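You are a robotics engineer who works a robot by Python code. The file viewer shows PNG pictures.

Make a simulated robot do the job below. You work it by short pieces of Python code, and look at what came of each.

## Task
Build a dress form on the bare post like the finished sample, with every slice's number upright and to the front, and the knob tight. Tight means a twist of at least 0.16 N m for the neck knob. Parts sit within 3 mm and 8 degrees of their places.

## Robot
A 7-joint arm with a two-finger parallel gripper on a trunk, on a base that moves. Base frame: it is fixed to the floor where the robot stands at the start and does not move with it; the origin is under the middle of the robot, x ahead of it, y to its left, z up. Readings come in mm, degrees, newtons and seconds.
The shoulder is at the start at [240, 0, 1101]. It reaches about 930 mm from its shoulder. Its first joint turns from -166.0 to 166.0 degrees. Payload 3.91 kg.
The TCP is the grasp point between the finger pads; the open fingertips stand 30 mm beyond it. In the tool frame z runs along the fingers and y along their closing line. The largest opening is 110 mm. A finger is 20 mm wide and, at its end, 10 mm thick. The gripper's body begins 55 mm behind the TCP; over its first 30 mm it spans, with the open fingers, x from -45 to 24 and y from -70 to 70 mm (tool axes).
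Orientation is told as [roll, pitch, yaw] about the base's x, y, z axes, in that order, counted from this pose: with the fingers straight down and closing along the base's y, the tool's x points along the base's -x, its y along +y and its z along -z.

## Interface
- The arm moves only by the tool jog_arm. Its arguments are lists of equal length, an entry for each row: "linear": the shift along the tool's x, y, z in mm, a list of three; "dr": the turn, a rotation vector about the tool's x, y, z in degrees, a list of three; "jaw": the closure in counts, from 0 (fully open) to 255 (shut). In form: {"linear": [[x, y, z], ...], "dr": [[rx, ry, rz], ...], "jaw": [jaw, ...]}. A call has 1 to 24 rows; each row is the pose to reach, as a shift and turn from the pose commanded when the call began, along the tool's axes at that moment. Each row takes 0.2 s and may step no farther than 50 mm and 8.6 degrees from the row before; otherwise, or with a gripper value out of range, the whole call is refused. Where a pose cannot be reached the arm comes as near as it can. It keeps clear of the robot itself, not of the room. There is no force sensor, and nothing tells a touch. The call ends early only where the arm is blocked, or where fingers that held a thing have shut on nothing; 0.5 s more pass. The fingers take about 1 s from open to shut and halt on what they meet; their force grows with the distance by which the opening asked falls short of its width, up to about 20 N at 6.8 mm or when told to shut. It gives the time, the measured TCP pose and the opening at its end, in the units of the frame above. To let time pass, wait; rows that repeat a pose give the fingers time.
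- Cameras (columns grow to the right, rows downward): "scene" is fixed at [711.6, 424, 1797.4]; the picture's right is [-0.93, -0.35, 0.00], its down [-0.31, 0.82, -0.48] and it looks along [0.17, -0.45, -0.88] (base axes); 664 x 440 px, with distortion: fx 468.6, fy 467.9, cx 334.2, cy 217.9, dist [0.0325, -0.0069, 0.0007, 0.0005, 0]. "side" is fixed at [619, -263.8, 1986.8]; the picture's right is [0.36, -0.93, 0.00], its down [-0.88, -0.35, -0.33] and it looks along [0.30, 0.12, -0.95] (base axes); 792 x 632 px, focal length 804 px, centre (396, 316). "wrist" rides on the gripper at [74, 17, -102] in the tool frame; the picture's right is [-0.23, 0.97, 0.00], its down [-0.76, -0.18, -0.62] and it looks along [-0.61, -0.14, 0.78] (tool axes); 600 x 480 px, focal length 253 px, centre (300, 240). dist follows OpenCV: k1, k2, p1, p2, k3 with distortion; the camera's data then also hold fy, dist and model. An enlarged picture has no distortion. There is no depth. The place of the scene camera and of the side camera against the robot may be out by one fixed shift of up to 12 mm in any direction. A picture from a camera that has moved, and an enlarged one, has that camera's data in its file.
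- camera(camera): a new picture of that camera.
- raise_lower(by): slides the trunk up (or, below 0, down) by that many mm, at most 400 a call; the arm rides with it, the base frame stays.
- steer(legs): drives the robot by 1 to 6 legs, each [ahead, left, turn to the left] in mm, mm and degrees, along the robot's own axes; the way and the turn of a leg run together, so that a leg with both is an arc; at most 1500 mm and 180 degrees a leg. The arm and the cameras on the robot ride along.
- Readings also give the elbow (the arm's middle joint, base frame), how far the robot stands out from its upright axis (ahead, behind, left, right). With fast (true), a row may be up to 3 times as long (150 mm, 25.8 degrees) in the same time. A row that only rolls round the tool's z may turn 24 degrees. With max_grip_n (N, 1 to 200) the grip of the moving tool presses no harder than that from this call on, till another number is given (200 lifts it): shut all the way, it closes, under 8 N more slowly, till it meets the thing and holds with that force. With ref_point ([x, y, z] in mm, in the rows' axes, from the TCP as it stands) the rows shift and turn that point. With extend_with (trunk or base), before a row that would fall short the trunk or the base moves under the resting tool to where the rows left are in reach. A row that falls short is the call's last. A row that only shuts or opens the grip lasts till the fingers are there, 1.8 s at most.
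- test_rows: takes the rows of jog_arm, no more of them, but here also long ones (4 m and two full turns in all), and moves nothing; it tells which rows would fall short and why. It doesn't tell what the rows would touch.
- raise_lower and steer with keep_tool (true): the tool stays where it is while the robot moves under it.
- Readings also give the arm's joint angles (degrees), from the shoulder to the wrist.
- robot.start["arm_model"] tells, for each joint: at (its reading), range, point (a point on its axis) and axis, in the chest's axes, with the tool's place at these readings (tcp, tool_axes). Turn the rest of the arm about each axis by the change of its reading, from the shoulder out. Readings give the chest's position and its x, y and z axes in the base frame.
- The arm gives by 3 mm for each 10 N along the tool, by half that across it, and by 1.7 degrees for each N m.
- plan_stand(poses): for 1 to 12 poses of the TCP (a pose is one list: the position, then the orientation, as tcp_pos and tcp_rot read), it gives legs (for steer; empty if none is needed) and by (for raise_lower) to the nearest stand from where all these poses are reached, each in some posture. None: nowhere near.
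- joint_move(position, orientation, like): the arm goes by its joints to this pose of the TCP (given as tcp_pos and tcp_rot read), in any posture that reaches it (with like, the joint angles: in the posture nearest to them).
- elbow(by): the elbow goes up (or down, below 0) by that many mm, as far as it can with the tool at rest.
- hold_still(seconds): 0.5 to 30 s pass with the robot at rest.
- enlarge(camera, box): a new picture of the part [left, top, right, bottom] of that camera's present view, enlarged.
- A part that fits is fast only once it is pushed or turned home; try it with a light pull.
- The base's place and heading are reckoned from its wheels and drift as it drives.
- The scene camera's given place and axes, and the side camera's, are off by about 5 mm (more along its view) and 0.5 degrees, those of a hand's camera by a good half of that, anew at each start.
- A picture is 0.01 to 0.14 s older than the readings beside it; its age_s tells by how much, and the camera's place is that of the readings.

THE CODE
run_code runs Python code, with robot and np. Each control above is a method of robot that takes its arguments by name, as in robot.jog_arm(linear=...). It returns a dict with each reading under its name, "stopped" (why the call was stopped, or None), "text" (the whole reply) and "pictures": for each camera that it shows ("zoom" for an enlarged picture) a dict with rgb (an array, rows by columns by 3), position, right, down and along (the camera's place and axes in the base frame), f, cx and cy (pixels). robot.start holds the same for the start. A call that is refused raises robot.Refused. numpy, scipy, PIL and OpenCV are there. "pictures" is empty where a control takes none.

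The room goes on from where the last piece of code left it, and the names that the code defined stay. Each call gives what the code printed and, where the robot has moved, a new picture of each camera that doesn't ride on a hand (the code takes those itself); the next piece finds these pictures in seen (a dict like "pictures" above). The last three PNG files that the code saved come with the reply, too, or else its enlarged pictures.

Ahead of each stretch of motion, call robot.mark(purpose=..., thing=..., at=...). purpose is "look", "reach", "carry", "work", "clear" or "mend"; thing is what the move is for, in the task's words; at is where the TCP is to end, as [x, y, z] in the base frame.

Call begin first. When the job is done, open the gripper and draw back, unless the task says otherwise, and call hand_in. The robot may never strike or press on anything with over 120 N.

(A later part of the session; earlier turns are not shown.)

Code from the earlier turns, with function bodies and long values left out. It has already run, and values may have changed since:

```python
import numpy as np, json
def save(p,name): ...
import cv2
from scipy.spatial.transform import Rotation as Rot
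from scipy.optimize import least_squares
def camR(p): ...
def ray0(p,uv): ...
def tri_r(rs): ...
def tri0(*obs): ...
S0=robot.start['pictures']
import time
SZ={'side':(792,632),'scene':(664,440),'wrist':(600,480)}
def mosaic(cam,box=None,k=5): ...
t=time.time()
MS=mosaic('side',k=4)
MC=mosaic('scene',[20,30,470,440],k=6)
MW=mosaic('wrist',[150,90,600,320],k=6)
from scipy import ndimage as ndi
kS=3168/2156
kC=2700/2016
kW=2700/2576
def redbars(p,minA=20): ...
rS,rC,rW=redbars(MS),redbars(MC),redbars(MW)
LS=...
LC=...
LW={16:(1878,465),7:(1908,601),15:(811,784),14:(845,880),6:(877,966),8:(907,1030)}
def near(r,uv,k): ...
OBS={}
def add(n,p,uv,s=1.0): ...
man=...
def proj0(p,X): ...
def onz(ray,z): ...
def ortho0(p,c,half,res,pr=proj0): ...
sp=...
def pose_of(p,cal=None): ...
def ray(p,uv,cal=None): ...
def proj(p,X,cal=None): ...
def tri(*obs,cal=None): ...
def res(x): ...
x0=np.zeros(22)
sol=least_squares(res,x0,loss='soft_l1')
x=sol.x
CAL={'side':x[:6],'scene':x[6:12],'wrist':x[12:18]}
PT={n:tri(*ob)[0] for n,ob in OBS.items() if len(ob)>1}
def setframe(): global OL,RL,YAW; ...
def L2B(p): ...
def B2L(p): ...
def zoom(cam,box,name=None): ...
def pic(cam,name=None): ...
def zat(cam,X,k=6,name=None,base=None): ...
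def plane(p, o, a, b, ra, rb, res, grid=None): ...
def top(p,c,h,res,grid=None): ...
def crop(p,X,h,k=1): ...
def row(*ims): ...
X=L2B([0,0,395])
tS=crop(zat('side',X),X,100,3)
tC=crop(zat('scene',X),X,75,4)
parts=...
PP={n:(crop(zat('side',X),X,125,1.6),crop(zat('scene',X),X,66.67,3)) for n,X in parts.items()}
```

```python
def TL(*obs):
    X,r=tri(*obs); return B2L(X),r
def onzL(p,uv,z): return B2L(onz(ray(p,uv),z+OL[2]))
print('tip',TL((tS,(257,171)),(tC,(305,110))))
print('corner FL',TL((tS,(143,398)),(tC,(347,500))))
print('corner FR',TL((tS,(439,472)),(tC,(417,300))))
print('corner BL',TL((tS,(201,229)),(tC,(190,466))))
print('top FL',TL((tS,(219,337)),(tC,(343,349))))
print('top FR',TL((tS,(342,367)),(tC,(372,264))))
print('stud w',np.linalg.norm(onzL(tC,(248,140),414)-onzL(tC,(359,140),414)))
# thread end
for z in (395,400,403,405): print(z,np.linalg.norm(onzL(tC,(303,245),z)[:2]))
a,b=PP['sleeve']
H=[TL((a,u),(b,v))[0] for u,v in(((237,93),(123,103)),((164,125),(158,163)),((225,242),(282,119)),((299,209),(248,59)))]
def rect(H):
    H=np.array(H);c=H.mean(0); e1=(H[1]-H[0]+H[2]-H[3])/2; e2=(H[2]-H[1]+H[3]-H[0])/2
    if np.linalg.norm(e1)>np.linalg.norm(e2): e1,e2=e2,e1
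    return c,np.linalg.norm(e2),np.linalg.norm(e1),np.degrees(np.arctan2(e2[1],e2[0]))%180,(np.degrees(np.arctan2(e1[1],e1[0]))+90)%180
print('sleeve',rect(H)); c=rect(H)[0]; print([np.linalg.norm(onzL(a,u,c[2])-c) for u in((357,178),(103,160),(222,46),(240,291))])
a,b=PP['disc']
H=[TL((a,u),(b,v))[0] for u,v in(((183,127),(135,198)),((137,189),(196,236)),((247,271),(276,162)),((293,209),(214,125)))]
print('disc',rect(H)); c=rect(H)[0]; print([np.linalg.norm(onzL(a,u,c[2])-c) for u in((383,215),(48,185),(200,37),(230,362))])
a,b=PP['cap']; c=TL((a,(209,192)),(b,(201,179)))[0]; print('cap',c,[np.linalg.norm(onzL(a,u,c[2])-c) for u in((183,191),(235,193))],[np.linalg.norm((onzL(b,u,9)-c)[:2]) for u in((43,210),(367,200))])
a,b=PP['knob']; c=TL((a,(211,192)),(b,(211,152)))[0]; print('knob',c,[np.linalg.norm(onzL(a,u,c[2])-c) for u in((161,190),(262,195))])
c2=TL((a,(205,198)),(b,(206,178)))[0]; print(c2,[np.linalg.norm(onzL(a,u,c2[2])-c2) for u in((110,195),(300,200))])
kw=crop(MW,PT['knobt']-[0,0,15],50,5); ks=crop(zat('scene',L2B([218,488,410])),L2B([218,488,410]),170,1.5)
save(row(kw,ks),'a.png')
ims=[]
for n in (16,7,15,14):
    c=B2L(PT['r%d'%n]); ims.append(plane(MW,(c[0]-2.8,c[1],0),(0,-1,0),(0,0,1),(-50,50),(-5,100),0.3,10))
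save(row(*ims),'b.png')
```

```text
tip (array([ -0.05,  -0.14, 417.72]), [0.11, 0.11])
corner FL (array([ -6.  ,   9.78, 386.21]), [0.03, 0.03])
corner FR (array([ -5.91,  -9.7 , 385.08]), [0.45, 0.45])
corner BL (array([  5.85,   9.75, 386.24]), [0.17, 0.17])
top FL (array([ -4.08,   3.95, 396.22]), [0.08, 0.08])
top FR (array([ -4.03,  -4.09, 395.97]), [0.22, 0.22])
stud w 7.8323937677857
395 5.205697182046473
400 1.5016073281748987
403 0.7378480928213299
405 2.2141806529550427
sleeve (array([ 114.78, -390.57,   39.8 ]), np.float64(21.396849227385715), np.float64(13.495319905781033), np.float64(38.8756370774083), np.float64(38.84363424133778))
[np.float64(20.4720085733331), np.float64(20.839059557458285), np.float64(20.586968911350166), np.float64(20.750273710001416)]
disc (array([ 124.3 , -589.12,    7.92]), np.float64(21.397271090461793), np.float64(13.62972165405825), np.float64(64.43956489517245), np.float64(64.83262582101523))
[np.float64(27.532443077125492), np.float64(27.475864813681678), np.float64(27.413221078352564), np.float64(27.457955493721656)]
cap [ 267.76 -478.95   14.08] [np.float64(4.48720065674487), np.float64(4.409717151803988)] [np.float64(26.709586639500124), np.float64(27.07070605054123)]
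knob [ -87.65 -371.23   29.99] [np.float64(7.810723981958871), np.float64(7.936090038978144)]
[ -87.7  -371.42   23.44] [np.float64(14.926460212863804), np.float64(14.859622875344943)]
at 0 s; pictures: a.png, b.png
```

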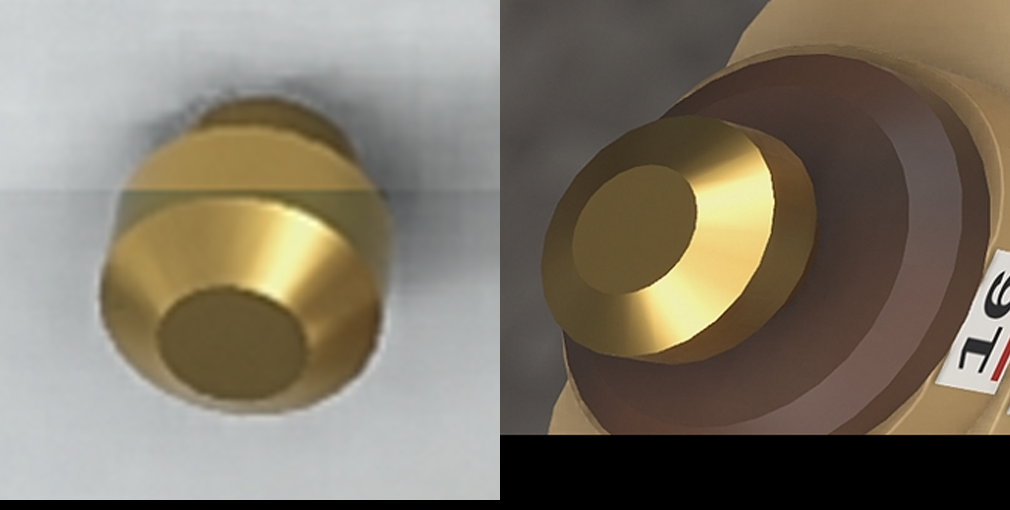

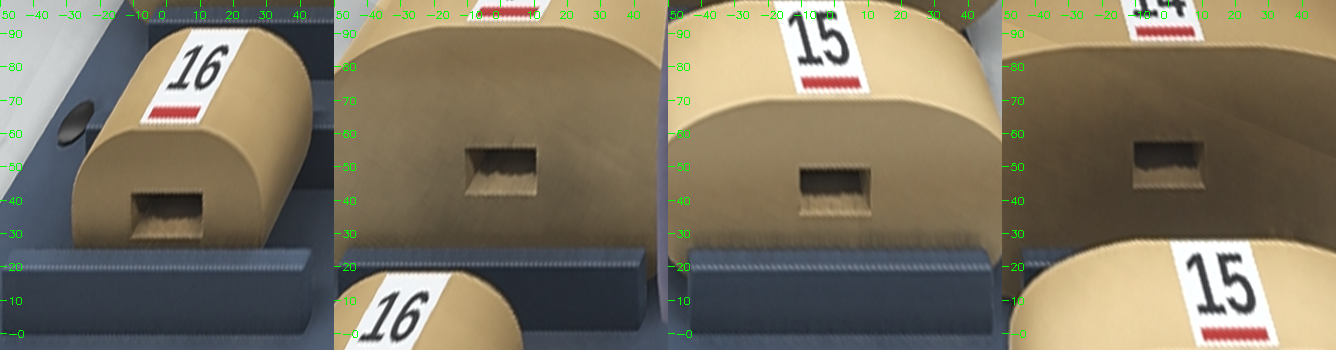

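```python
def onplaneL(p,uv,ax,val):
    o,d=ray(p,uv); o=B2L(o); d=d@RL; return o+d*(val-o[ax])/d[ax]
for p,r,sel in((MS,rS,lambda u:u[0]<280),(MW,rW,lambda u:u[0]>2400)):
    for u in r:
        if sel(u): print(p['cam'],u,onplaneL(p,u[:2],1,488.2))
for u in rC:
    if u[1]>2250: print('scene',u)
print('knob top',onplaneL(ks,(135,229),0,219.0))
print('cap top edge',onplaneL(ks,(410,235),0,219.0-22),'cap side top',onplaneL(ks,(461,240),0,219-27),'cap bottom',onplaneL(ks,(488,240),0,219-27))
ims=[]
for n in (16,7,14,2):
    c=B2L(PT['r%d'%n]); ims.append(top(MS,c,25,0.125,5))
save(row(*ims),'b.png')
X=L2B([180,488,350]); q=zat('scene',X); save(q,'a.png'); print(redbars(q))
```

```text
wrist [2481.13  903.22  114.  ] [162.25 488.2   65.31]
wrist [2517.4   928.02  119.  ] [160.73 488.2   85.88]
wrist [2553.71  960.08  127.  ] [162.77 488.2  106.82]
wrist [2591.67  993.5   150.  ] [164.77 488.2  127.76]
wrist [2630.96 1029.96  157.  ] [167.62 488.2  148.84]
wrist [2670.88 1069.61  169.  ] [171.58 488.2  169.8 ]
wrist [2693.2  1113.37   30.  ] [183.52 488.2  184.99]
scene [ 463.06 2374.44  362.  ]
scene [ 511.71 2385.49  377.  ]
scene [ 516.53 2386.96  155.  ]
scene [ 581.1  2402.95  323.  ]
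scene [ 661.73 2415.57  222.  ]
scene [ 742.82 2426.39  132.  ]
scene [ 808.18 2434.65   78.  ]
scene [ 827.19 2434.77   64.  ]
scene [ 862.16 2439.08   38.  ]
knob top [219.   488.   440.84]
cap top edge [197.   480.11 413.51] cap side top [192.   479.01 409.11] cap bottom [192.  478.2 401.5]
[[211.64 366.47 370.  ]
 [260.72 377.71 381.  ]
 [265.56 379.38 152.  ]
 [331.03 395.23 333.  ]
 [412.03 408.97 229.  ]
 [494.14 419.55 140.  ]
 [560.12 428.18  82.  ]
 [579.19 428.26  67.  ]
 [614.8  432.4   40.  ]]
at 0 s; pictures: b.png, a.png
```

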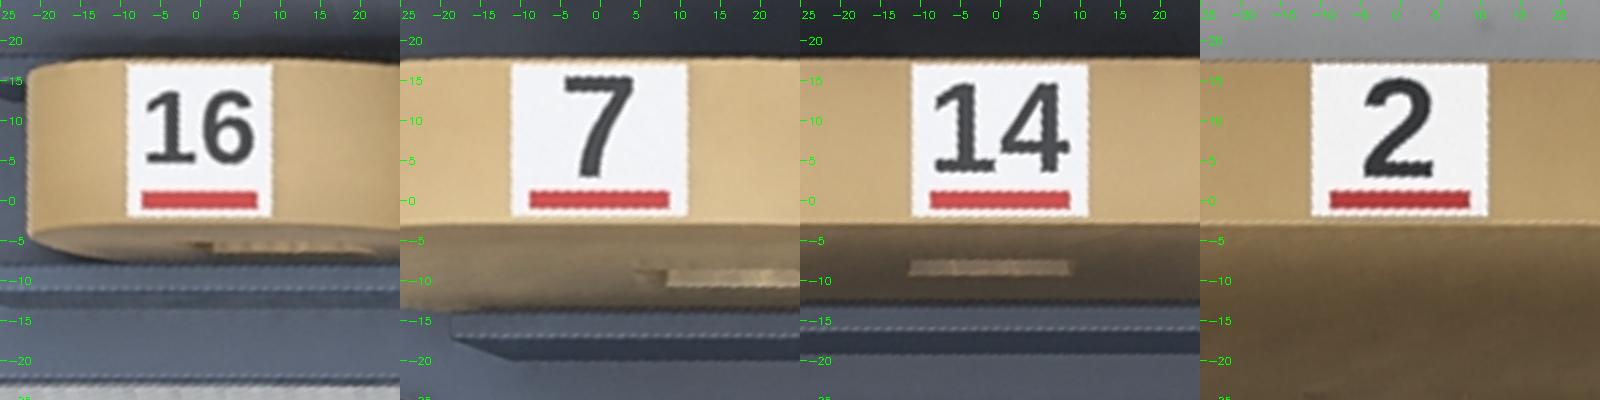

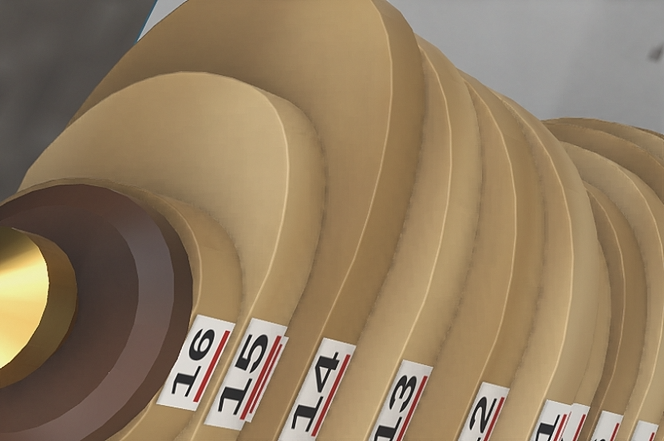

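```python
X=L2B([219,488.2,25]); q=crop(zat('wrist',X),X,110,4)
im=np.clip(255*(q['rgb']/255.)**0.5,0,255).astype(np.uint8); im2=im.copy()
def draw(im,p,P,col=(0,255,0),closed=True,local=True):
    uv=proj(p,L2B(P) if local else P)-0.5; cv2.polylines(im,[(uv*16).round().astype(np.int32)],closed,col,1,cv2.LINE_AA,4)
def circ(c,r,n=60): a=np.linspace(0,2*np.pi,n,endpoint=False); return np.array(c)+r*np.stack([np.cos(a),np.sin(a),0*a],1)
draw(im2,q,circ([219,488.2,14],20.5)); draw(im2,q,circ([219,488.2,22],27.5),(255,0,0))
save(row(im,im2),'a.png')
AM=robot.start['arm_model']; Q0=np.array(AM['at']); QR=np.array(AM['range']); AP=np.array(AM['point']); AX=np.array(AM['axis']); AX/=np.linalg.norm(AX,axis=1)[:,None]
T0p=np.array(AM['tcp']); T0R=np.array(AM['tool_axes']).T
def rodr(a,t):
    K=np.array([[0,-a[2],a[1]],[a[2],0,-a[0]],[-a[1],a[0],0]]); return np.eye(3)+np.sin(t)*K+(1-np.cos(t))*K@K
def fk(q):
    R=np.eye(3);p=np.zeros(3);P=[];A=[]
    for i in range(7):
        P.append(R@AP[i]+p);A.append(R@AX[i]); Ri=rodr(AX[i],np.radians(q[i]-Q0[i]))
        p=R@(AP[i]-Ri@AP[i])+p; R=R@Ri
    return R@T0p+p,R@T0R,np.array(P),np.array(A)
print(fk(np.zeros(7)))
for q4 in (2,10,20,30,60,90,120,140,147):
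    P=fk([0,0,0,q4,0,0,0])[2]; print(q4,np.linalg.norm(P[5]-P[1]))
import os; print(os.cpu_count())
```

```text
(array([ 100.04,   -0.05, -925.02]), array([[-1., -0., -0.],
       [-0.,  1.,  0.],
       [ 0.,  0., -1.]]), array([[ 100.  ,    0.  ,  100.  ],
       [ 100.  ,    0.  ,    0.  ],
       [ 100.03,   -0.03, -107.95],
       [ 135.28,   -0.03, -359.99],
       [ 100.02,   -0.04, -475.23],
       [ 100.  ,   -0.04, -720.02],
       [ 100.03,   -0.03, -790.02]]), array([[ 0.,  0., -1.],
       [ 0., -1.,  0.],
       [ 0., -0., -1.],
       [ 0., -1., -0.],
       [-0.,  0., -1.],
       [ 0., -1., -0.],
       [-0.,  0., -1.]]))
2 721.1400166825332
10 723.4283508702496
20 721.3328109276206
30 713.7474927725168
60 658.8361094550687
90 559.02613443614
120 421.11945283335655
140 312.5693543752549
147 272.1545355982756
2
at 0 s; pictures: a.png
```

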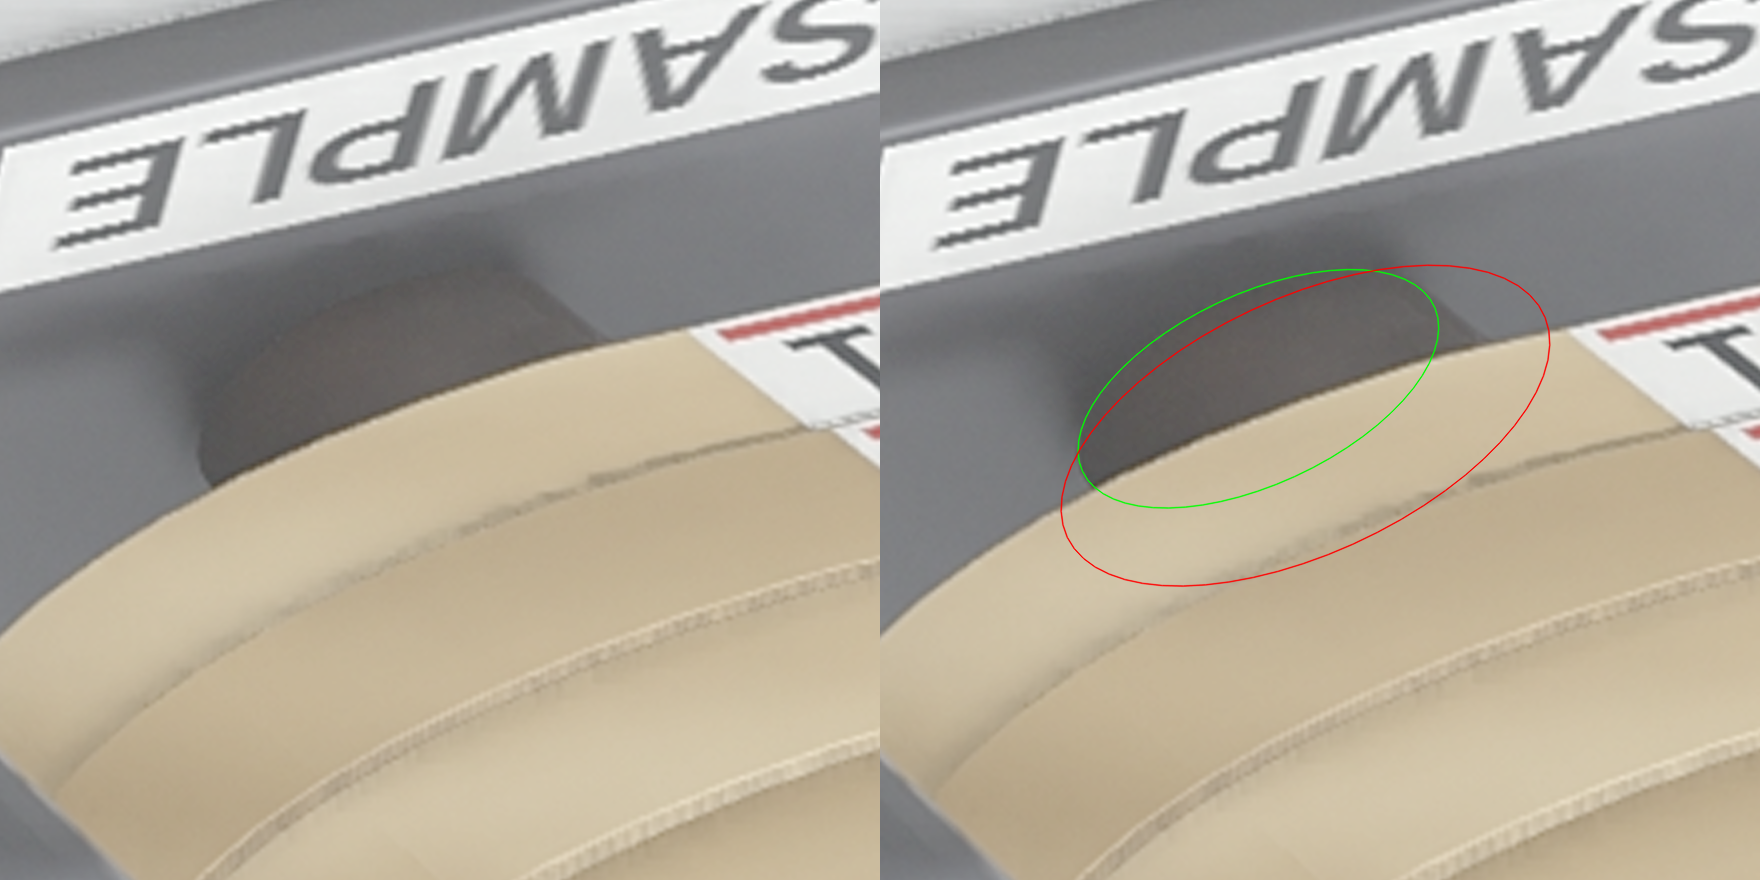

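```python
R0=np.diag([-1.,1,-1])
def rpy2R(r): return Rot.from_euler('xyz',r,degrees=True).as_matrix()@R0
def R2rpy(R): return Rot.from_matrix(R@R0).as_euler('xyz',degrees=True)
def Rz(a): return rodr(np.array([0,0,1.]),np.radians(a))
def Ry(a): return rodr(np.array([0,1.,0]),np.radians(a))
def Rx(a): return rodr(np.array([1.,0,0]),np.radians(a))
EO=35.26;LL=np.hypot(360,EO);DA=np.degrees(np.arctan2(EO,360))
def fkS(q):
    R3=Rz(-q[0])@Ry(-q[1])@Rz(-q[2]); E=R3@[EO,0,-360]; R4=R3@Ry(-q[3]); W=E+R4@[-EO,0,-360]
    R=R4@Rz(-q[4])@Ry(-q[5])@Rz(-q[6])@R0
    return W+205*R[:,2],R,E,W
def wrap(a): return (a+180)%360-180
def zyz(M,sg):
    b=np.arccos(np.clip(M[...,2,2],-1,1))*-sg
    a=np.arctan2(-sg*M[...,1,2],-sg*M[...,0,2]); c=np.arctan2(-sg*M[...,2,1],sg*M[...,2,0])
    return -np.degrees(np.stack([a,b,c],-1))
PSI=np.arange(-180,180,3.)
def ikS(p,R,sg=1,psi=PSI):
    # p relative to shoulder in chest axes; psi 0 = elbow down, +90 = elbow to the left
    W=p-205*R[:,2]; d=np.linalg.norm(W)
    if d>2*LL-0.3: return None
    q4=180-2*np.degrees(np.arcsin(d/2/LL))+2*DA
    E0=np.array([EO,0,-360]); W0=E0+Ry(-q4)@[-EO,0,-360]; a0=W0/np.linalg.norm(W0); b0=E0-a0*(E0@a0); b0/=np.linalg.norm(b0); F0=np.stack([a0,b0,np.cross(a0,b0)],1)
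    a=W/d; l=np.cross([0,0,1.],a); l/=np.linalg.norm(l); dn=np.cross(l,a)
    b=np.cos(np.radians(psi))[:,None]*dn+np.sin(np.radians(psi))[:,None]*l
    F=np.stack([np.broadcast_to(a,b.shape),b,np.cross(a,b)],2); R3=F@F0.T
    Rw=np.transpose(R3@Ry(-q4),(0,2,1))@R@R0
    q=np.hstack([zyz(R3,1),np.full((len(psi),1),q4),zyz(Rw,sg)])
    m=np.minimum(q-QR[:,0],QR[:,1]-q).min(1)
    return q,m,R3@E0,W
print(fkS(Q0)[0]+[100,0,0],T0p)
q,m,E,W=ikS(*fkS(Q0)[:2]); i=np.abs(q-Q0).sum(1).argmin(); print(PSI[i],q[i],Q0)
def Rtool(z,x):
    z=np.array(z,float);z/=np.linalg.norm(z);x=np.array(x,float);x-=z*(x@z);x/=np.linalg.norm(x); return np.stack([x,np.cross(z,x),z],1)
def spans(ok):
    o=[];s=None
    for p_,k in zip(PSI,ok):
        if k and s is None:s=p_
        if not k and s is not None:o.append((int(s),int(p_-3)));s=None
    if s is not None:o.append((int(s),180))
    return o
def show(S,p,R,lab=''):
    out=[]
    for sg in(1,-1):
        r=ikS(np.array(p,float)-S,R,sg)
        if r is None: out.append(None);continue
        out.append(spans(r[1]>2))
    print(lab,np.array(p),out,None if r is None else round(r[0][0,3]))
for S,picks in (((-480,-230,380),[(209,-239,140),(209,-239,260)]),((-480,230,380),[(209,239,140),(-140,239,75),(-90,-239,95)]),((-565,-55,380),[(59,239,120),(109,-239,120),(-90,239,100)])):
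    S=np.array(S,float)
    for cs in(1,-1):
        print('S',S,'cam side',cs)
        for p in picks: show(S,p,Rtool((0,0,-1),(0,cs,0)),' pick')
        for z in(440,260,80): show(S,(-62,0,z),Rtool((1,0,0),(0,cs,0)),' post')
r=robot.test_rows(linear=[[0,0,100]],dr=[[0,0,0]],jaw=[0]); print(r)
zoom('scene',[480,250,664,440],'a.png')
for p,uv,k in((MC,None,0),(MS,(1550,1612),kS),(MS,(245,1243),kS),(MS,(1872,1700),kS),(MW,(460,385),kW),(MW,(215,478),kW)):
    if uv: print(B2L(onz(ray(p,np.array(uv)*k),0)))
for uv in((540,368),(620,402)): print(onz(ray0(S0['scene'],uv),10))
```

```text
[ 305.19 -182.58  157.15] [ 305.2 -182.6  157.2]
90.0 [-26.69 115.96  42.22 113.35  42.23 115.93  70.06] [-27.64 116.74  42.56 113.35  41.88 115.16  71.01]
S [-480. -230.  380.] cam side 1
 pick [ 209 -239  140] [[(-144, -18), (18, 144)], [(-144, 144)]] 46
 pick [ 209 -239  260] [[(-147, -42), (42, 147)], [(-147, -42), (42, 147)]] 44
 post [-62   0 440] [[(-120, -108), (-51, 87), (111, 120)], [(-120, -108), (-51, 120)]] 139
 post [-62   0 260] [[(-138, -138), (-78, 63), (87, 138)], [(-138, -138), (-69, 138)]] 136
 post [-62   0  80] [[(-90, -15), (27, 126)], [(-90, -75), (-30, -15), (27, 51), (60, 126)]] 117
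S [-480. -230.  380.] cam side -1
 pick [ 209 -239  140] [[(-144, -18), (18, 144)], [(-144, 144)]] 46
 pick [ 209 -239  260] [[(-147, -42), (42, 147)], [(-147, -42), (42, 147)]] 44
 post [-62   0 440] [[(-120, -108), (-51, 90), (111, 120)], [(-120, -108), (-51, 87), (99, 120)]] 139
 post [-62   0 260] [[(-138, -138), (-69, 63), (81, 138)], [(-138, -138), (-78, 75), (87, 138)]] 136
 post [-62   0  80] [[(-90, -75), (-30, -15), (27, 51), (57, 126)], [(-90, -15), (27, 54), (60, 126)]] 117
S [-480.  230.  380.] cam side 1
 pick [209 239 140] [[(-144, -18), (18, 144)], [(-144, 144)]] 46
 pick [-140  239   75] [[(-135, -57), (57, 135)], [(-135, -57), (57, 135)]] 133
 pick [ -90 -239   95] [[(-147, -36), (36, 51), (138, 147)], [(-147, -36), (36, 147)]] 75
 post [-62   0 440] [[(-120, -111), (-90, 51), (108, 120)], [(-120, -99), (-87, 51), (108, 120)]] 139
 post [-62   0 260] [[(-138, -81), (-63, 69), (138, 138)], [(-138, -87), (-75, 78), (138, 138)]] 136
 post [-62   0  80] [[(-126, -57), (-51, -27), (15, 30), (75, 90)], [(-126, -60), (-54, -27), (15, 90)]] 117
S [-480.  230.  380.] cam side -1
 pick [209 239 140] [[(-144, -18), (18, 144)], [(-144, 144)]] 46
 pick [-140  239   75] [[(-135, -57), (57, 135)], [(-135, -57), (57, 135)]] 133
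 pick [ -90 -239   95] [[(-147, -36), (36, 147)], [(-147, -36), (36, 51), (138, 147)]] 75
 post [-62   0 440] [[(-120, -111), (-87, 51), (108, 120)], [(-120, 51), (108, 120)]] 139
 post [-62   0 260] [[(-138, -87), (-63, 78), (138, 138)], [(-138, 69), (138, 138)]] 136
 post [-62   0  80] [[(-126, -27), (15, 90)], [(-126, -60), (-51, -27), (15, 30), (75, 90)]] 117
S [-565.  -55.  380.] cam side 1
 pick [ 59 239 120] [[(-144, -18), (18, 144)], [(-144, 144)]] 45
 pick [ 109 -239  120] [[(-144, -18), (18, 144)], [(-144, 144)]] 40
 pick [-90 239 100] [[(-150, -48), (48, 150)], [(-150, -48), (48, 150)]] 89
 post [-62   0 440] [[], [(-120, -105), (-81, 120)]] 141
 post [-62   0 260] [[(-102, -12), (63, 69), (93, 138)], [(-138, -93), (-69, -3), (3, 138)]] 138
 post [-62   0  80] [[(-126, -15), (21, 42), (69, 126)], [(-126, -72), (-36, -15), (15, 126)]] 119
S [-565.  -55.  380.] cam side -1
 pick [ 59 239 120] [[(-144, -18), (18, 144)], [(-144, 144)]] 45
 pick [ 109 -239  120] [[(-144, -18), (18, 144)], [(-144, 144)]] 40
 pick [-90 239 100] [[(-150, -48), (48, 150)], [(-150, -48), (48, 150)]] 89
 post [-62   0 440] [[], [(-120, 84), (105, 120)]] 141
 post [-62   0 260] [[(-102, -93), (-69, -12), (63, 138)], [(-138, -3), (3, 69), (93, 138)]] 138
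 post [-62   0  80] [[(-126, -72), (-36, -15), (21, 126)], [(-126, -15), (15, 42), (69, 126)]] 119
{'stopped': None, 'text': 'every row is in reach', 'every row is in reach': '', 'pictures': {}}
[-172.81 -598.28 -721.04]
[-171.35  594.94 -721.04]
[-170.76 -874.24 -721.04]
[-171.62 -610.24 -721.04]
[-168.92 -886.69 -721.04]
[ 129.82 -170.     10.  ]
[-148.13 -154.23   10.  ]
at 0 s; pictures: scene, side, a.png
```

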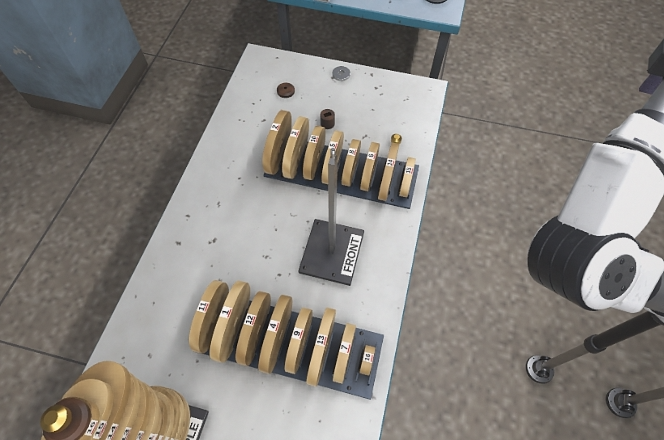

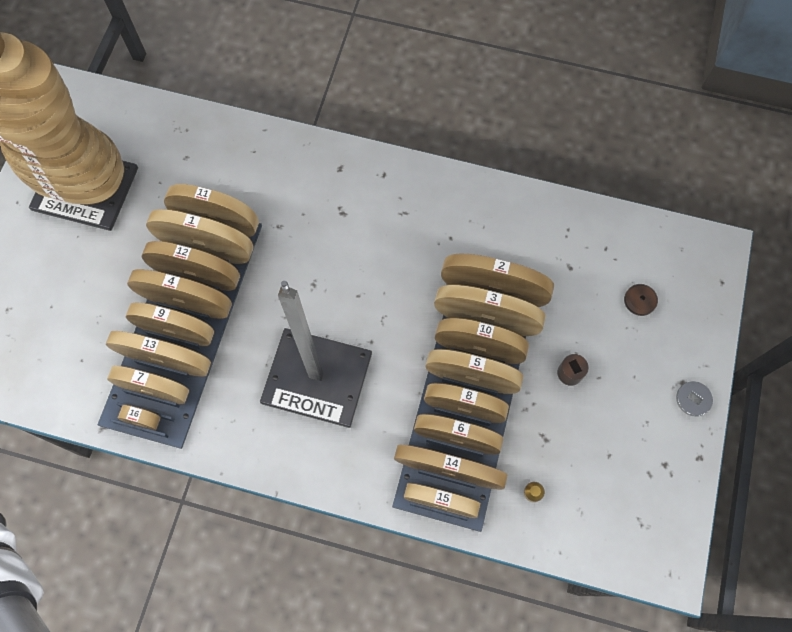

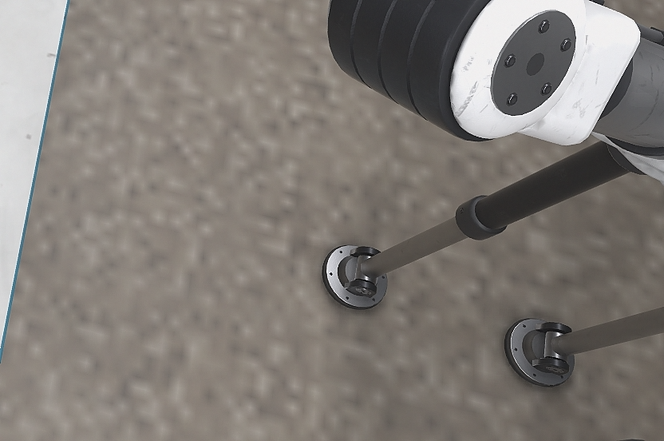

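```python
def Rtilt(a,th,up=1):
    z=np.array([np.cos(np.radians(a))*np.sin(np.radians(th)),np.sin(np.radians(a))*np.sin(np.radians(th)),-np.cos(np.radians(th))])
    return Rtool(z,up*np.array([np.cos(np.radians(a))*np.cos(np.radians(th)),np.sin(np.radians(a))*np.cos(np.radians(th)),np.sin(np.radians(th))]))
for S in((-490,-215,380),(-560,-215,380),(-560,-215,440),(-560,-120,380)):
    S=np.array(S,float);print('S',S)
    for lab,c,a in(('sl pick',(115,-390.6,24),5),('sl top',(0,0,450),56),('sl mid',(0,0,250),56),('sl bot',(0,0,40),56),('d pick',(124,-589,4),-25),('d top',(0,0,430),0),('d mid',(0,0,250),0),('d bot',(0,0,60),0)):
        R=Rtilt(a,58); show(S,np.array(c)-22*R[:,2],R,lab)
PT['r5']=L2B(onplaneL(MS,OBS['r5'][0][1],0,52.2)); print(B2L(PT['r5']))
ims=[]
for n in range(1,17):
    c=B2L(PT['r%d'%n]); X=L2B([c[0]-3,c[1],70]); q=zat('side',X)
    ims.append(plane(q,(c[0]-3,c[1],0),(0,-1,0),(0,0,1),(-95,95),(10,140),0.5,20))
save(np.vstack([row(*ims[i:i+4]) for i in range(0,16,4)]),'a.png')
```

```text
S [-490. -215.  380.]
sl pick [  96.41 -392.23   35.66] [[(-141, -126), (-87, 30), (114, 141)], [(-141, -51), (-27, 141)]] 101
sl top [-10.43 -15.47 461.66] [[(-111, -9), (93, 111)], [(-111, -30), (93, 111)]] 118
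sl mid [-10.43 -15.47 261.66] [[(-123, 24), (78, 126)], [(-126, -57), (-15, 24), (78, 126)]] 127
sl bot [-10.43 -15.47  51.66] [[(-141, -117), (-96, 45), (105, 141)], [(-141, -72), (-48, 141)]] 115
d pick [ 107.09 -581.12   15.66] [[], [(-138, -24), (0, 138)]] 83
d top [-18.66   0.   441.66] [[(-114, -78), (12, 114)], [(-114, -78), (18, 114)]] 123
d mid [-18.66   0.   261.66] [[(-126, -69), (-18, 126)], [(-126, 6), (36, 126)]] 130
d bot [-18.66   0.    71.66] [[(-141, -114), (-36, 84), (126, 141)], [(-141, 27), (51, 141)]] 121
S [-560. -215.  380.]
sl pick [  96.41 -392.23   35.66] [[(-141, -132), (-99, 24), (108, 141)], [(-141, -54), (-27, 141)]] 87
sl top [-10.43 -15.47 461.66] [[(-111, 0), (84, 111)], [(-3, 0), (84, 111)]] 105
sl mid [-10.43 -15.47 261.66] [[(-126, 30), (72, 129)], [(-129, -78), (-27, 129)]] 113
sl bot [-10.43 -15.47  51.66] [[(-141, -117), (-105, 42), (99, 141)], [(-141, -87), (-60, 141)]] 102
d pick [ 107.09 -581.12   15.66] [[], [(-141, -21), (6, 141)]] 66
d top [-18.66   0.   441.66] [[(-114, -57), (-3, 114)], [(-114, -57), (24, 114)]] 113
d mid [-18.66   0.   261.66] [[(-126, -69), (-12, 126)], [(-126, 6), (36, 126)]] 119
d bot [-18.66   0.    71.66] [[(-141, -111), (-27, 90), (132, 141)], [(-141, 21), (48, 141)]] 110
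S [-560. -215.  440.]
sl pick [  96.41 -392.23   35.66] [[(-138, -120), (-87, 33), (120, 138)], [(-138, -57), (-33, 138)]] 80
sl top [-10.43 -15.47 461.66] [[(-117, 9), (81, 117)], [(-87, -75), (-6, 9), (81, 117)]] 109
sl mid [-10.43 -15.47 261.66] [[(-135, -129), (-120, 30), (81, 138)], [(-138, -81), (-36, 138)]] 112
sl bot [-10.43 -15.47  51.66] [[(-138, -108), (-99, 48), (105, 138)], [(-138, -90), (-69, 138)]] 96
d pick [ 107.09 -581.12   15.66] [[], [(-138, -24), (3, 138)]] 57
d top [-18.66   0.   441.66] [[(-117, -54), (-9, 117)], [(-117, -3), (30, 117)]] 116
d mid [-18.66   0.   261.66] [[(-135, -81), (-12, 120)], [(-135, 9), (42, 135)]] 118
d bot [-18.66   0.    71.66] [[(-138, -126), (-36, 78), (120, 138)], [(-138, 27), (51, 138)]] 104
S [-560. -120.  380.]
sl pick [  96.41 -392.23   35.66] [[(-132, -120), (-111, 33), (99, 141)], [(-141, -84), (-54, 141)]] 76
sl top [-10.43 -15.47 461.66] [[(-111, -3), (102, 111)], [(-111, -96), (-6, -3), (102, 111)]] 105
sl mid [-10.43 -15.47 261.66] [[(-129, 18), (90, 129)], [(-129, -129), (-120, -99), (-54, 18), (90, 129)]] 113
sl bot [-10.43 -15.47  51.66] [[(-117, 45), (93, 141)], [(-141, 141)]] 103
d pick [ 107.09 -581.12   15.66] [[(-123, 0), (90, 141)], [(-141, -48), (-15, 141)]] 46
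d top [-18.66   0.   441.66] [[(-114, -48), (12, 114)], [(-114, -48), (15, 114)]] 120
d mid [-18.66   0.   261.66] [[(-126, -60), (6, 126)], [(-126, -3), (24, 126)]] 127
d bot [-18.66   0.    71.66] [[(12, 51)], [(-141, 6), (30, 141)]] 117
[  52.2  -239.14  107.7 ]
at 0 s; pictures: a.png
```

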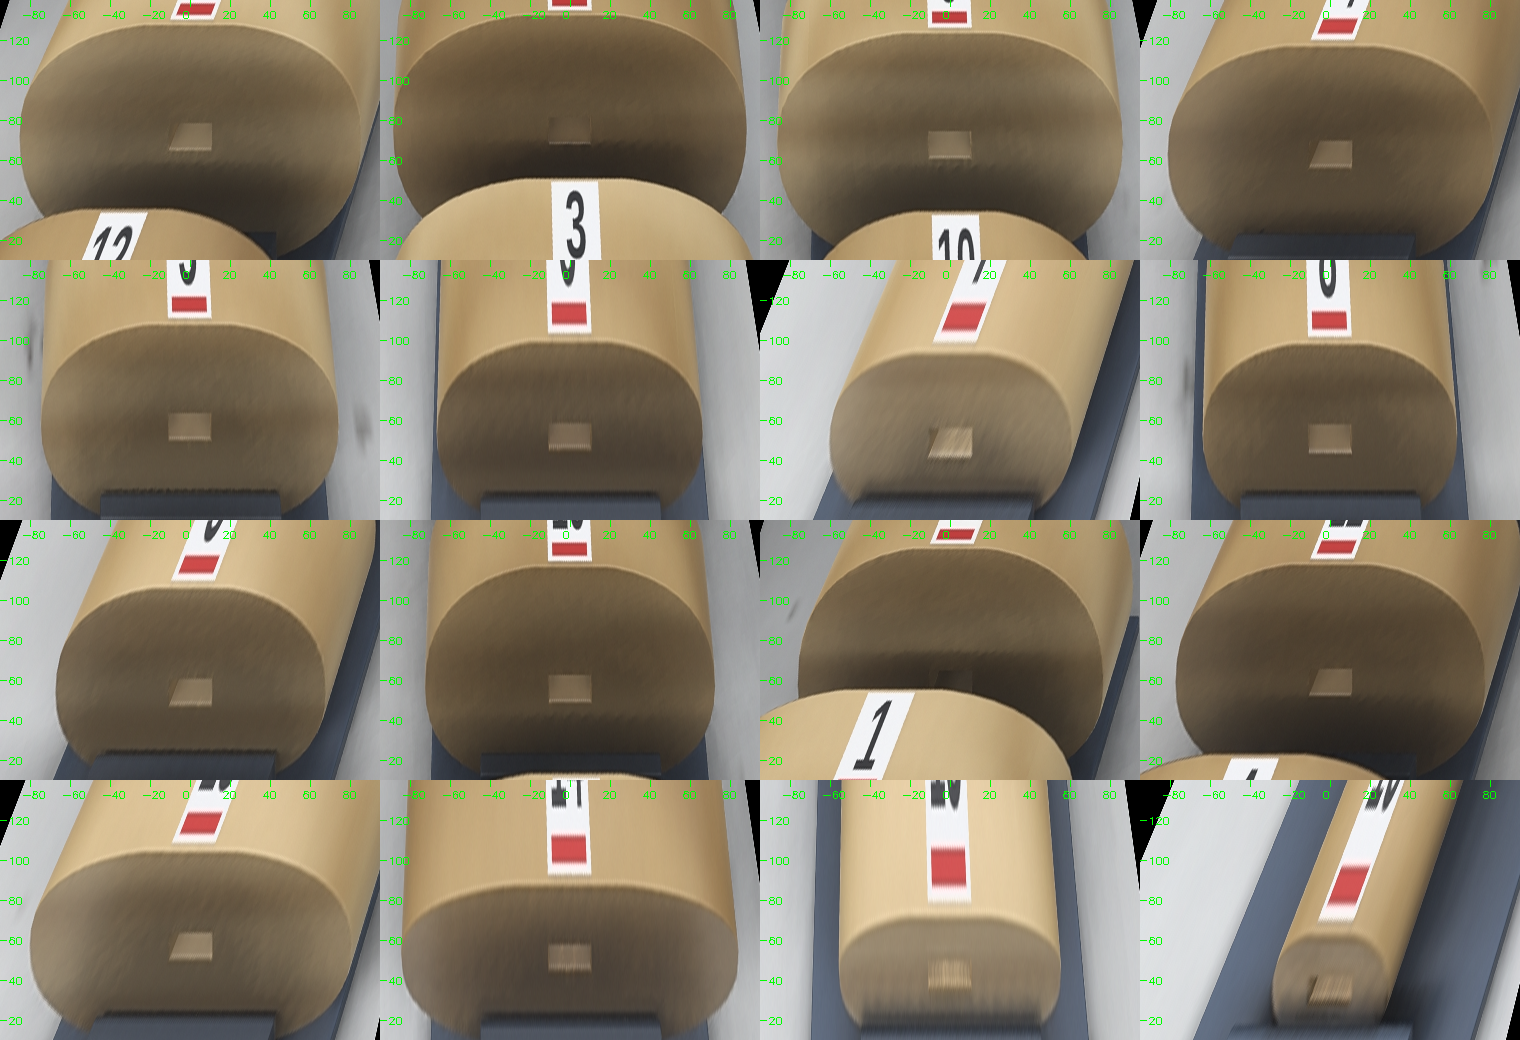

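```python
FRONT=dict(zip(range(1,17),[56,58,56,54,51,47,44,47,52,61,68,59,47,36,28,27]))
HW=dict(zip(range(1,17),[85,88,86,81,74,66,60,63,67,72,76,77,80,84,55,29]))
def jac(q):
    R=np.eye(3);A=[];P=[];p=np.zeros(3)
    for i in range(7):
        if i==3:p=R@[EO,0,-360]
        if i==4:p=p+R@[-EO,0,-360]
        ax=np.array([0,0,-1.]) if i%2==0 else np.array([0,-1.,0])
        A.append(R@ax);P.append(p);R=R@rodr(ax,np.radians(q[i]))
    R=R@R0;t=p+205*R[:,2];A=np.array(A);P=np.array(P)
    return t,R,np.vstack([np.cross(A,t-P).T/1000,A.T])
def ikstep(q,p,R):
    q=np.array(q,float)
    for it in range(30):
        t,Rc,J=jac(q); e=np.r_[(p-t)/1000,Rot.from_matrix(R@Rc.T).as_rotvec()]
        if np.linalg.norm(e)<1e-4:break
        dq=np.degrees(J.T@np.linalg.solve(J@J.T+1e-5*np.eye(6),e))
        bad=(q+dq>QR[:,1])|(q+dq<QR[:,0])
        if bad.any():
            J2=J*(~bad); dq=np.degrees(J2.T@np.linalg.solve(J2@J2.T+1e-4*np.eye(6),e))
        q=np.clip(q+np.clip(dq,-10,10),QR[:,0],QR[:,1])
    return q,np.linalg.norm(e)
def psi_of(q):
    _,_,E,W=fkS(q);a=W/np.linalg.norm(W); l=np.cross([0,0,1.],a); l/=np.linalg.norm(l); dn=np.cross(l,a)
    return np.degrees(np.arctan2(E@l,E@dn))
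def lerp(A,B,t): return A[0]+(B[0]-A[0])*t, Rot.from_rotvec(t*Rot.from_matrix(B[1]@A[1].T).as_rotvec()).as_matrix()@A[1]
def ang(A,B): return np.degrees(Rot.from_matrix(A@B.T).magnitude())
def sim(S,q,keys,verbose=True):
    S=np.array(S,float);cur=fkS(q)[:2];cur=(cur[0]+S,cur[1])
    for k in keys:
        k=(np.array(k[0],float),k[1])
        n=int(max(np.linalg.norm(k[0]-cur[0])/20,ang(k[1],cur[1])/4))+1;mm=999;ee=0
        for i in range(1,n+1):
            p,R=lerp(cur,k,i/n);q,e=ikstep(q,p-S,R);mm=min(mm,np.minimum(q-QR[:,0],QR[:,1]-q).min());ee=max(ee,e)
        cur=k
        if verbose:print(k[0].round(),q.round(),'psi %.0f m %.0f'%(psi_of(q),mm),'E',(fkS(q)[2]+S).round(),'FAIL' if ee>1e-3 else '')
    return q
def tp(c,a,th,d=20): R=Rtilt(a,th); return np.array(c,float)-d*R[:,2],R
for S,ps in(((-570,-250,436),100),((-600,-280,436),100),((-600,-280,436),70)):
    k=tp((115,-390.6,150),3,60); q=ikS(k[0]-S,k[1],-1,np.array([ps]))[0][0]; print(S,q)
    sim(S,q,[tp((115,-390.6,24),3,60),tp((115,-390.6,170),3,60),tp((0,0,450),54,60),tp((0,0,250),54,60),tp((0,0,40),54,60),tp((-30,-50,170),54,60),tp((110,-580,170),-15,55),tp((124,-589,4),-15,55),tp((124,-589,150),-15,55),tp((0,0,430),10,55),tp((0,0,250),10,55),tp((0,0,60),10,55)])
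```

```text
(-570, -250, 436) [-29.38  84.41 110.39  94.24 -16.99 -63.53  81.42]
[  98. -392.   34.] [-25.  73. 117.  81.  -5. -57.  74.] psi 99 m 30 E [-250. -135.  313.] 
[  98. -392.  180.] [-30.  86. 109.  96. -19. -64.  83.] psi 100 m 31 E [-243. -100.  401.] 
[-10. -14. 460.] [-68. 109.  85. 108. -50. -93.  87.] psi 103 m 15 E [-410.   51.  558.] 
[-10. -14. 260.] [-65.  95. 105. 110. -31. -89.  72.] psi 103 m 16 E [-386.   61.  460.] 
[-10. -14.  50.] [-58.  77. 122.  94. -13. -81.  61.] psi 103 m 25 E [-361.   29.  340.] 
[-40. -64. 180.] [-61.  87. 112. 113. -23. -96.  64.] psi 100 m 19 E [-368.   49.  406.] 
[  94. -576.  181.] [-11.  86. 105.  81. -30. -54.  96.] psi 99 m 20 E [-212. -216.  399.] 
[ 108. -585.   15.] [ -1.  70. 110.  57. -16. -41.  88.] psi 97 m 37 E [-236. -277.  300.] 
[ 108. -585.  161.] [ -8.  84. 106.  75. -29. -51.  96.] psi 99 m 37 E [-212. -234.  386.] 
[-16.  -3. 441.] [-88. 115.  88. 112. -72. -41. 126.] psi 110 m 9 E [-526.   74.  590.] 
[-16.  -3. 261.] [-85.  95. 102. 114. -39. -41. 112.] psi 101 m 10 E [-506.  105.  463.] 
[-16.  -3.  71.] [-84.  72. 113. 102. -13. -36. 110.] psi 90 m 31 E [-502.   83.  312.] 
(-600, -280, 436) [-31.03  84.05 109.66  89.32 -17.68 -57.75  84.6 ]
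[  98. -392.   34.] [-27.  72. 115.  75.  -5. -51.  77.] psi 98 m 32 E [-284. -158.  310.] 
[  98. -392.  180.] [-32.  86. 109.  91. -20. -58.  86.] psi 100 m 33 E [-277. -121.  399.] 
[-10. -14. 460.] [-66. 110.  88. 100. -50. -88.  90.] psi 104 m 14 E [-432.   16.  558.] 
[-10. -14. 260.] [-64.  95. 105. 102. -31. -84.  75.] psi 104 m 16 E [-410.   27.  460.] 
[-10. -14.  50.] [-57.  77. 120.  86. -14. -75.  64.] psi 104 m 27 E [-385.   -6.  339.] 
[-40. -64. 180.] [-61.  88. 111. 107. -23. -90.  67.] psi 101 m 25 E [-397.   18.  409.] 
[  94. -576.  181.] [-13.  86. 106.  78. -32. -48.  99.] psi 100 m 26 E [-243. -233.  402.] 
[ 108. -585.   15.] [ -2.  70. 109.  53. -18. -35.  92.] psi 98 m 38 E [-265. -300.  301.] 
[ 108. -585.  161.] [-10.  84. 107.  72. -32. -46.  99.] psi 100 m 38 E [-242. -253.  389.] 
[-16.  -3. 441.] [-85. 117.  93. 103. -78. -35. 132.] psi 114 m 7 E [-534.   36.  599.] 
[-16.  -3. 261.] [-82.  98. 104. 106. -43. -35. 115.] psi 105 m 8 E [-515.   69.  475.] 
[-16.  -3.  71.] [-80.  73. 112.  93. -18. -30. 112.] psi 92 m 29 E [-508.   50.  321.] 
(-600, -280, 436) [-34.57  63.36  89.08  89.32  -7.99 -62.48 108.2 ]
[  98. -392.   34.] [-31.  55.  93.  75.   4. -51. 100.] psi 69 m 54 E [-333. -158.  225.] 
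[  98. -392.  180.] [-35.  65.  88.  91. -10. -64. 109.] psi 70 m 51 E [-312. -123.  284.] 
[-10. -14. 460.] [ -60.   83.   65.  100.  -24. -104.  112.] psi 68 m 11 E [-392.   15.  408.] 
[-10. -14. 260.] [-65.  67.  82. 102.  -9. -94. 102.] psi 67 m 12 E [-430.    9.  301.] 
[-10. -14.  50.] [-65.  54.  96.  86.   7. -77.  89.] psi 67 m 23 E [-447.  -33.  221.] 
[-40. -64. 180.] [-67.  59.  91. 107.   0. -96.  96.] psi 65 m 19 E [-446.  -10.  251.] 
[  94. -576.  181.] [-15.  69.  84.  78. -22. -57. 119.] psi 72 m 20 E [-266. -229.  308.] 
[ 108. -585.   15.] [ -4.  58.  87.  53.  -9. -38. 111.] psi 72 m 51 E [-291. -293.  249.] 
[ 108. -585.  161.] [-11.  68.  84.  72. -21. -53. 119.] psi 72 m 53 E [-265. -248.  304.] 
[-16.  -3. 441.] [-78.  83.  66. 103. -59. -68. 147.] psi 69 m 25 E [-495.   65.  407.] 
[-16.  -3. 261.] [-83.  67.  81. 106. -42. -56. 147.] psi 66 m 25 E [-526.   47.  300.] 
[-16.  -3.  71.] [-85.  51.  92.  93. -27. -39. 149.] psi 61 m 23 E [-541.   -3.  210.]
at 0 s; pictures: none, as the robot has not moved
```

```python
ST=robot.start
def upd(r,show=True):
    global ST
    ST=r
    if show: print('t',r['t'],'stop',r['stopped'],'tcpL',B2L(r['tcp_pos']),'rot',r['tcp_rot'],'w',r['gripper_width'],'q',r['joint angles'],'psi %.0f'%psi_of(r['joint angles']),'S',B2L(shoulder()))
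    return r
def shoulder(): return np.array(ST['chest position'])+100*np.array([np.cos(np.radians(ST['robot x, y, heading'][2])),np.sin(np.radians(ST['robot x, y, heading'][2])),0])
def leg_to(Su,Sv,head=0):
    x,y,h=ST['robot x, y, heading']; c=L2B(np.array([Su,Sv,0])-Rz(head)@[239.3,0,0]); d=(Rz(-h)@(c-[x,y,0]))[:2]
    th=np.radians(YAW+head-h)
    if abs(th)>1e-4: d=np.linalg.solve(np.array([[np.sin(th),np.cos(th)-1],[1-np.cos(th),np.sin(th)]])/th,d)
    return [float(d[0]),float(d[1]),float(np.degrees(th))]
k=tp((114.8,-390.6,24),3,60)
robot.mark(purpose='reach',thing='brown sleeve (foot of the form)',at=L2B(k[0]).tolist())
leg=leg_to(-585,-260);print(leg)
r=upd(robot.steer(legs=[leg])); print(r['text'])
r=upd(robot.raise_lower(by=52)); print(r['text'])
pic('wrist','w.png')
```

```text
[68.17522791922862, -381.33077429079253, 6.074868924721678]
t 3.6 stop None tcpL [-385.87 -441.36  537.46] rot [0.0, 0.0, 5.7] w 110.2 q [-27.6, 116.8, 42.6, 113.3, 41.9, 115.2, 71.0] psi 91 S [-590.2  -256.7   379.46]
t: 3.6
tcp_pos: [545.8, -510.0, 1258.5]
tcp_rot: [0.0, 0.0, 5.7]
gripper_width: 110.2
joint angles: [-27.6, 116.8, 42.6, 113.3, 41.9, 115.2, 71.0]
elbow: [597.6, -198.2, 1289.1]
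trunk travel left (down, up): [-616.0, 67.0]
robot x, y, heading: [83.1, -372.1, 5.8]
stands out: [601.0, 340.0, 340.0, 340.0]
chest position: [223.3, -358.5, 1100.5]
chest axes: [[0.995, 0.0995, 0.0001], [-0.0995, 0.995, -0.0003], [-0.0001, 0.0003, 1.0]]
t 4.9 stop None tcpL [-386.   -440.74  587.76] rot [0.0, 0.0, 5.7] w 110.2 q [-27.6, 116.6, 42.5, 113.3, 41.9, 115.2, 71.0] psi 91 S [-589.34 -257.1   432.16]
t: 4.9
tcp_pos: [545.6, -509.4, 1308.8]
tcp_rot: [0.0, 0.0, 5.7]
gripper_width: 110.2
joint angles: [-27.6, 116.6, 42.5, 113.3, 41.9, 115.2, 71.0]
elbow: [594.9, -200.2, 1335.8]
trunk travel left (down, up): [-668.0, 15.0]
robot x, y, heading: [83.2, -372.4, 5.8]
stands out: [602.0, 340.0, 340.0, 340.0]
chest position: [224.2, -358.8, 1153.2]
chest axes: [[0.995, 0.0994, -0.0003], [-0.0994, 0.995, 0.0], [0.0003, 0.0, 1.0]]
at 5 s; pictures: scene, side, w.png
```

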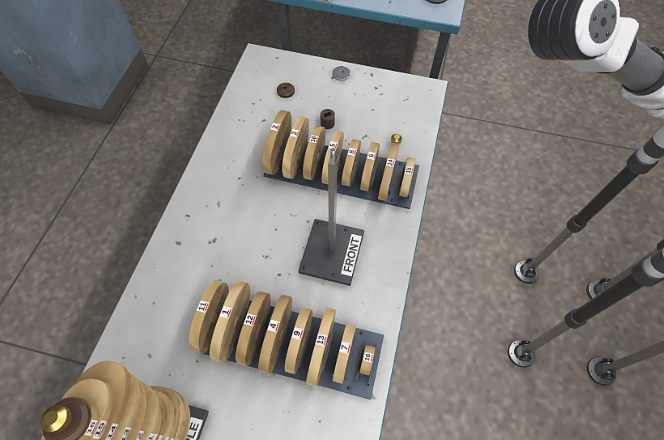

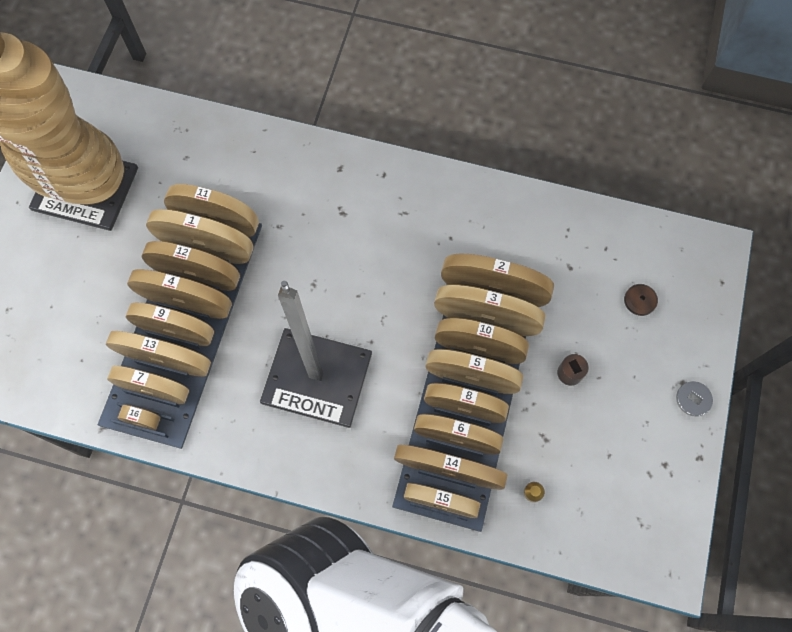

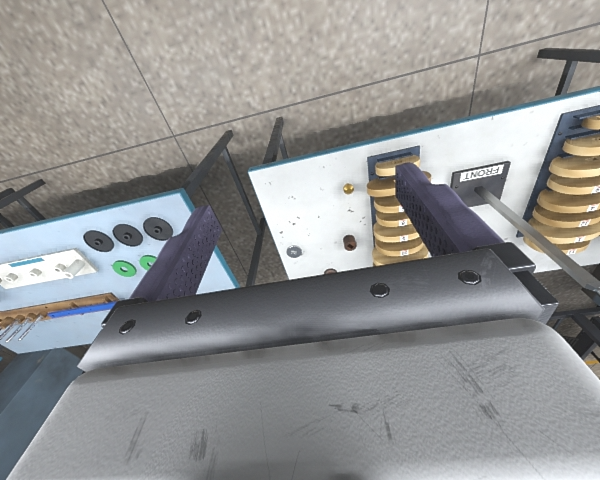

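```python
MW2=mosaic('wrist',[240,90,600,310],k=4); MW2['st']=dict(ST)
MW['st']=dict(robot.start)
def chestR(): return Rz(ST['robot x, y, heading'][2])
def qfor(pB,RB,ps,sg=-1):
    C=chestR(); return ikS(C.T@(pB-shoulder()),C.T@RB,sg,np.array([float(ps)]))[0][0]
def jpath(q1,n=8):
    q0=np.array(ST['joint angles'])
    for t in np.linspace(0,1,n+1):
        p,R,E,W=fkS(q0+(q1-q0)*t); print(*[B2L(chestR()@v+shoulder()).round() for v in(p,W,E)])
k=tp((95,-395,125),3,60); pB,RB=L2B(k[0]),RL@k[1]
q1=qfor(pB,RB,88); print(q1); jpath(q1)
```

```text
[-32.28  74.41 104.13  92.84 -10.68 -64.51  89.54]
[-385. -441.  590.] [-385. -440.  795.] [-303. -136.  617.]
[-384. -509.  577.] [-312. -445.  758.] [-287. -128.  584.]
[-353. -572.  589.] [-245. -445.  708.] [-275. -121.  550.]
[-281. -619.  601.] [-188. -442.  646.] [-267. -115.  514.]
[-172. -639.  586.] [-142. -437.  575.] [-262. -110.  477.]
[ -51. -624.  525.] [-109. -430.  495.] [-261. -106.  439.]
[  48. -573.  414.] [ -91. -422.  411.] [-263. -104.  401.]
[  95. -492.  274.] [ -87. -413.  324.] [-269. -103.  364.]
[  78. -396.  135.] [-100. -405.  237.] [-279. -104.  327.]
at 5 s; pictures: 138_zoom.png, 139_zoom.png, 140_zoom.png
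```

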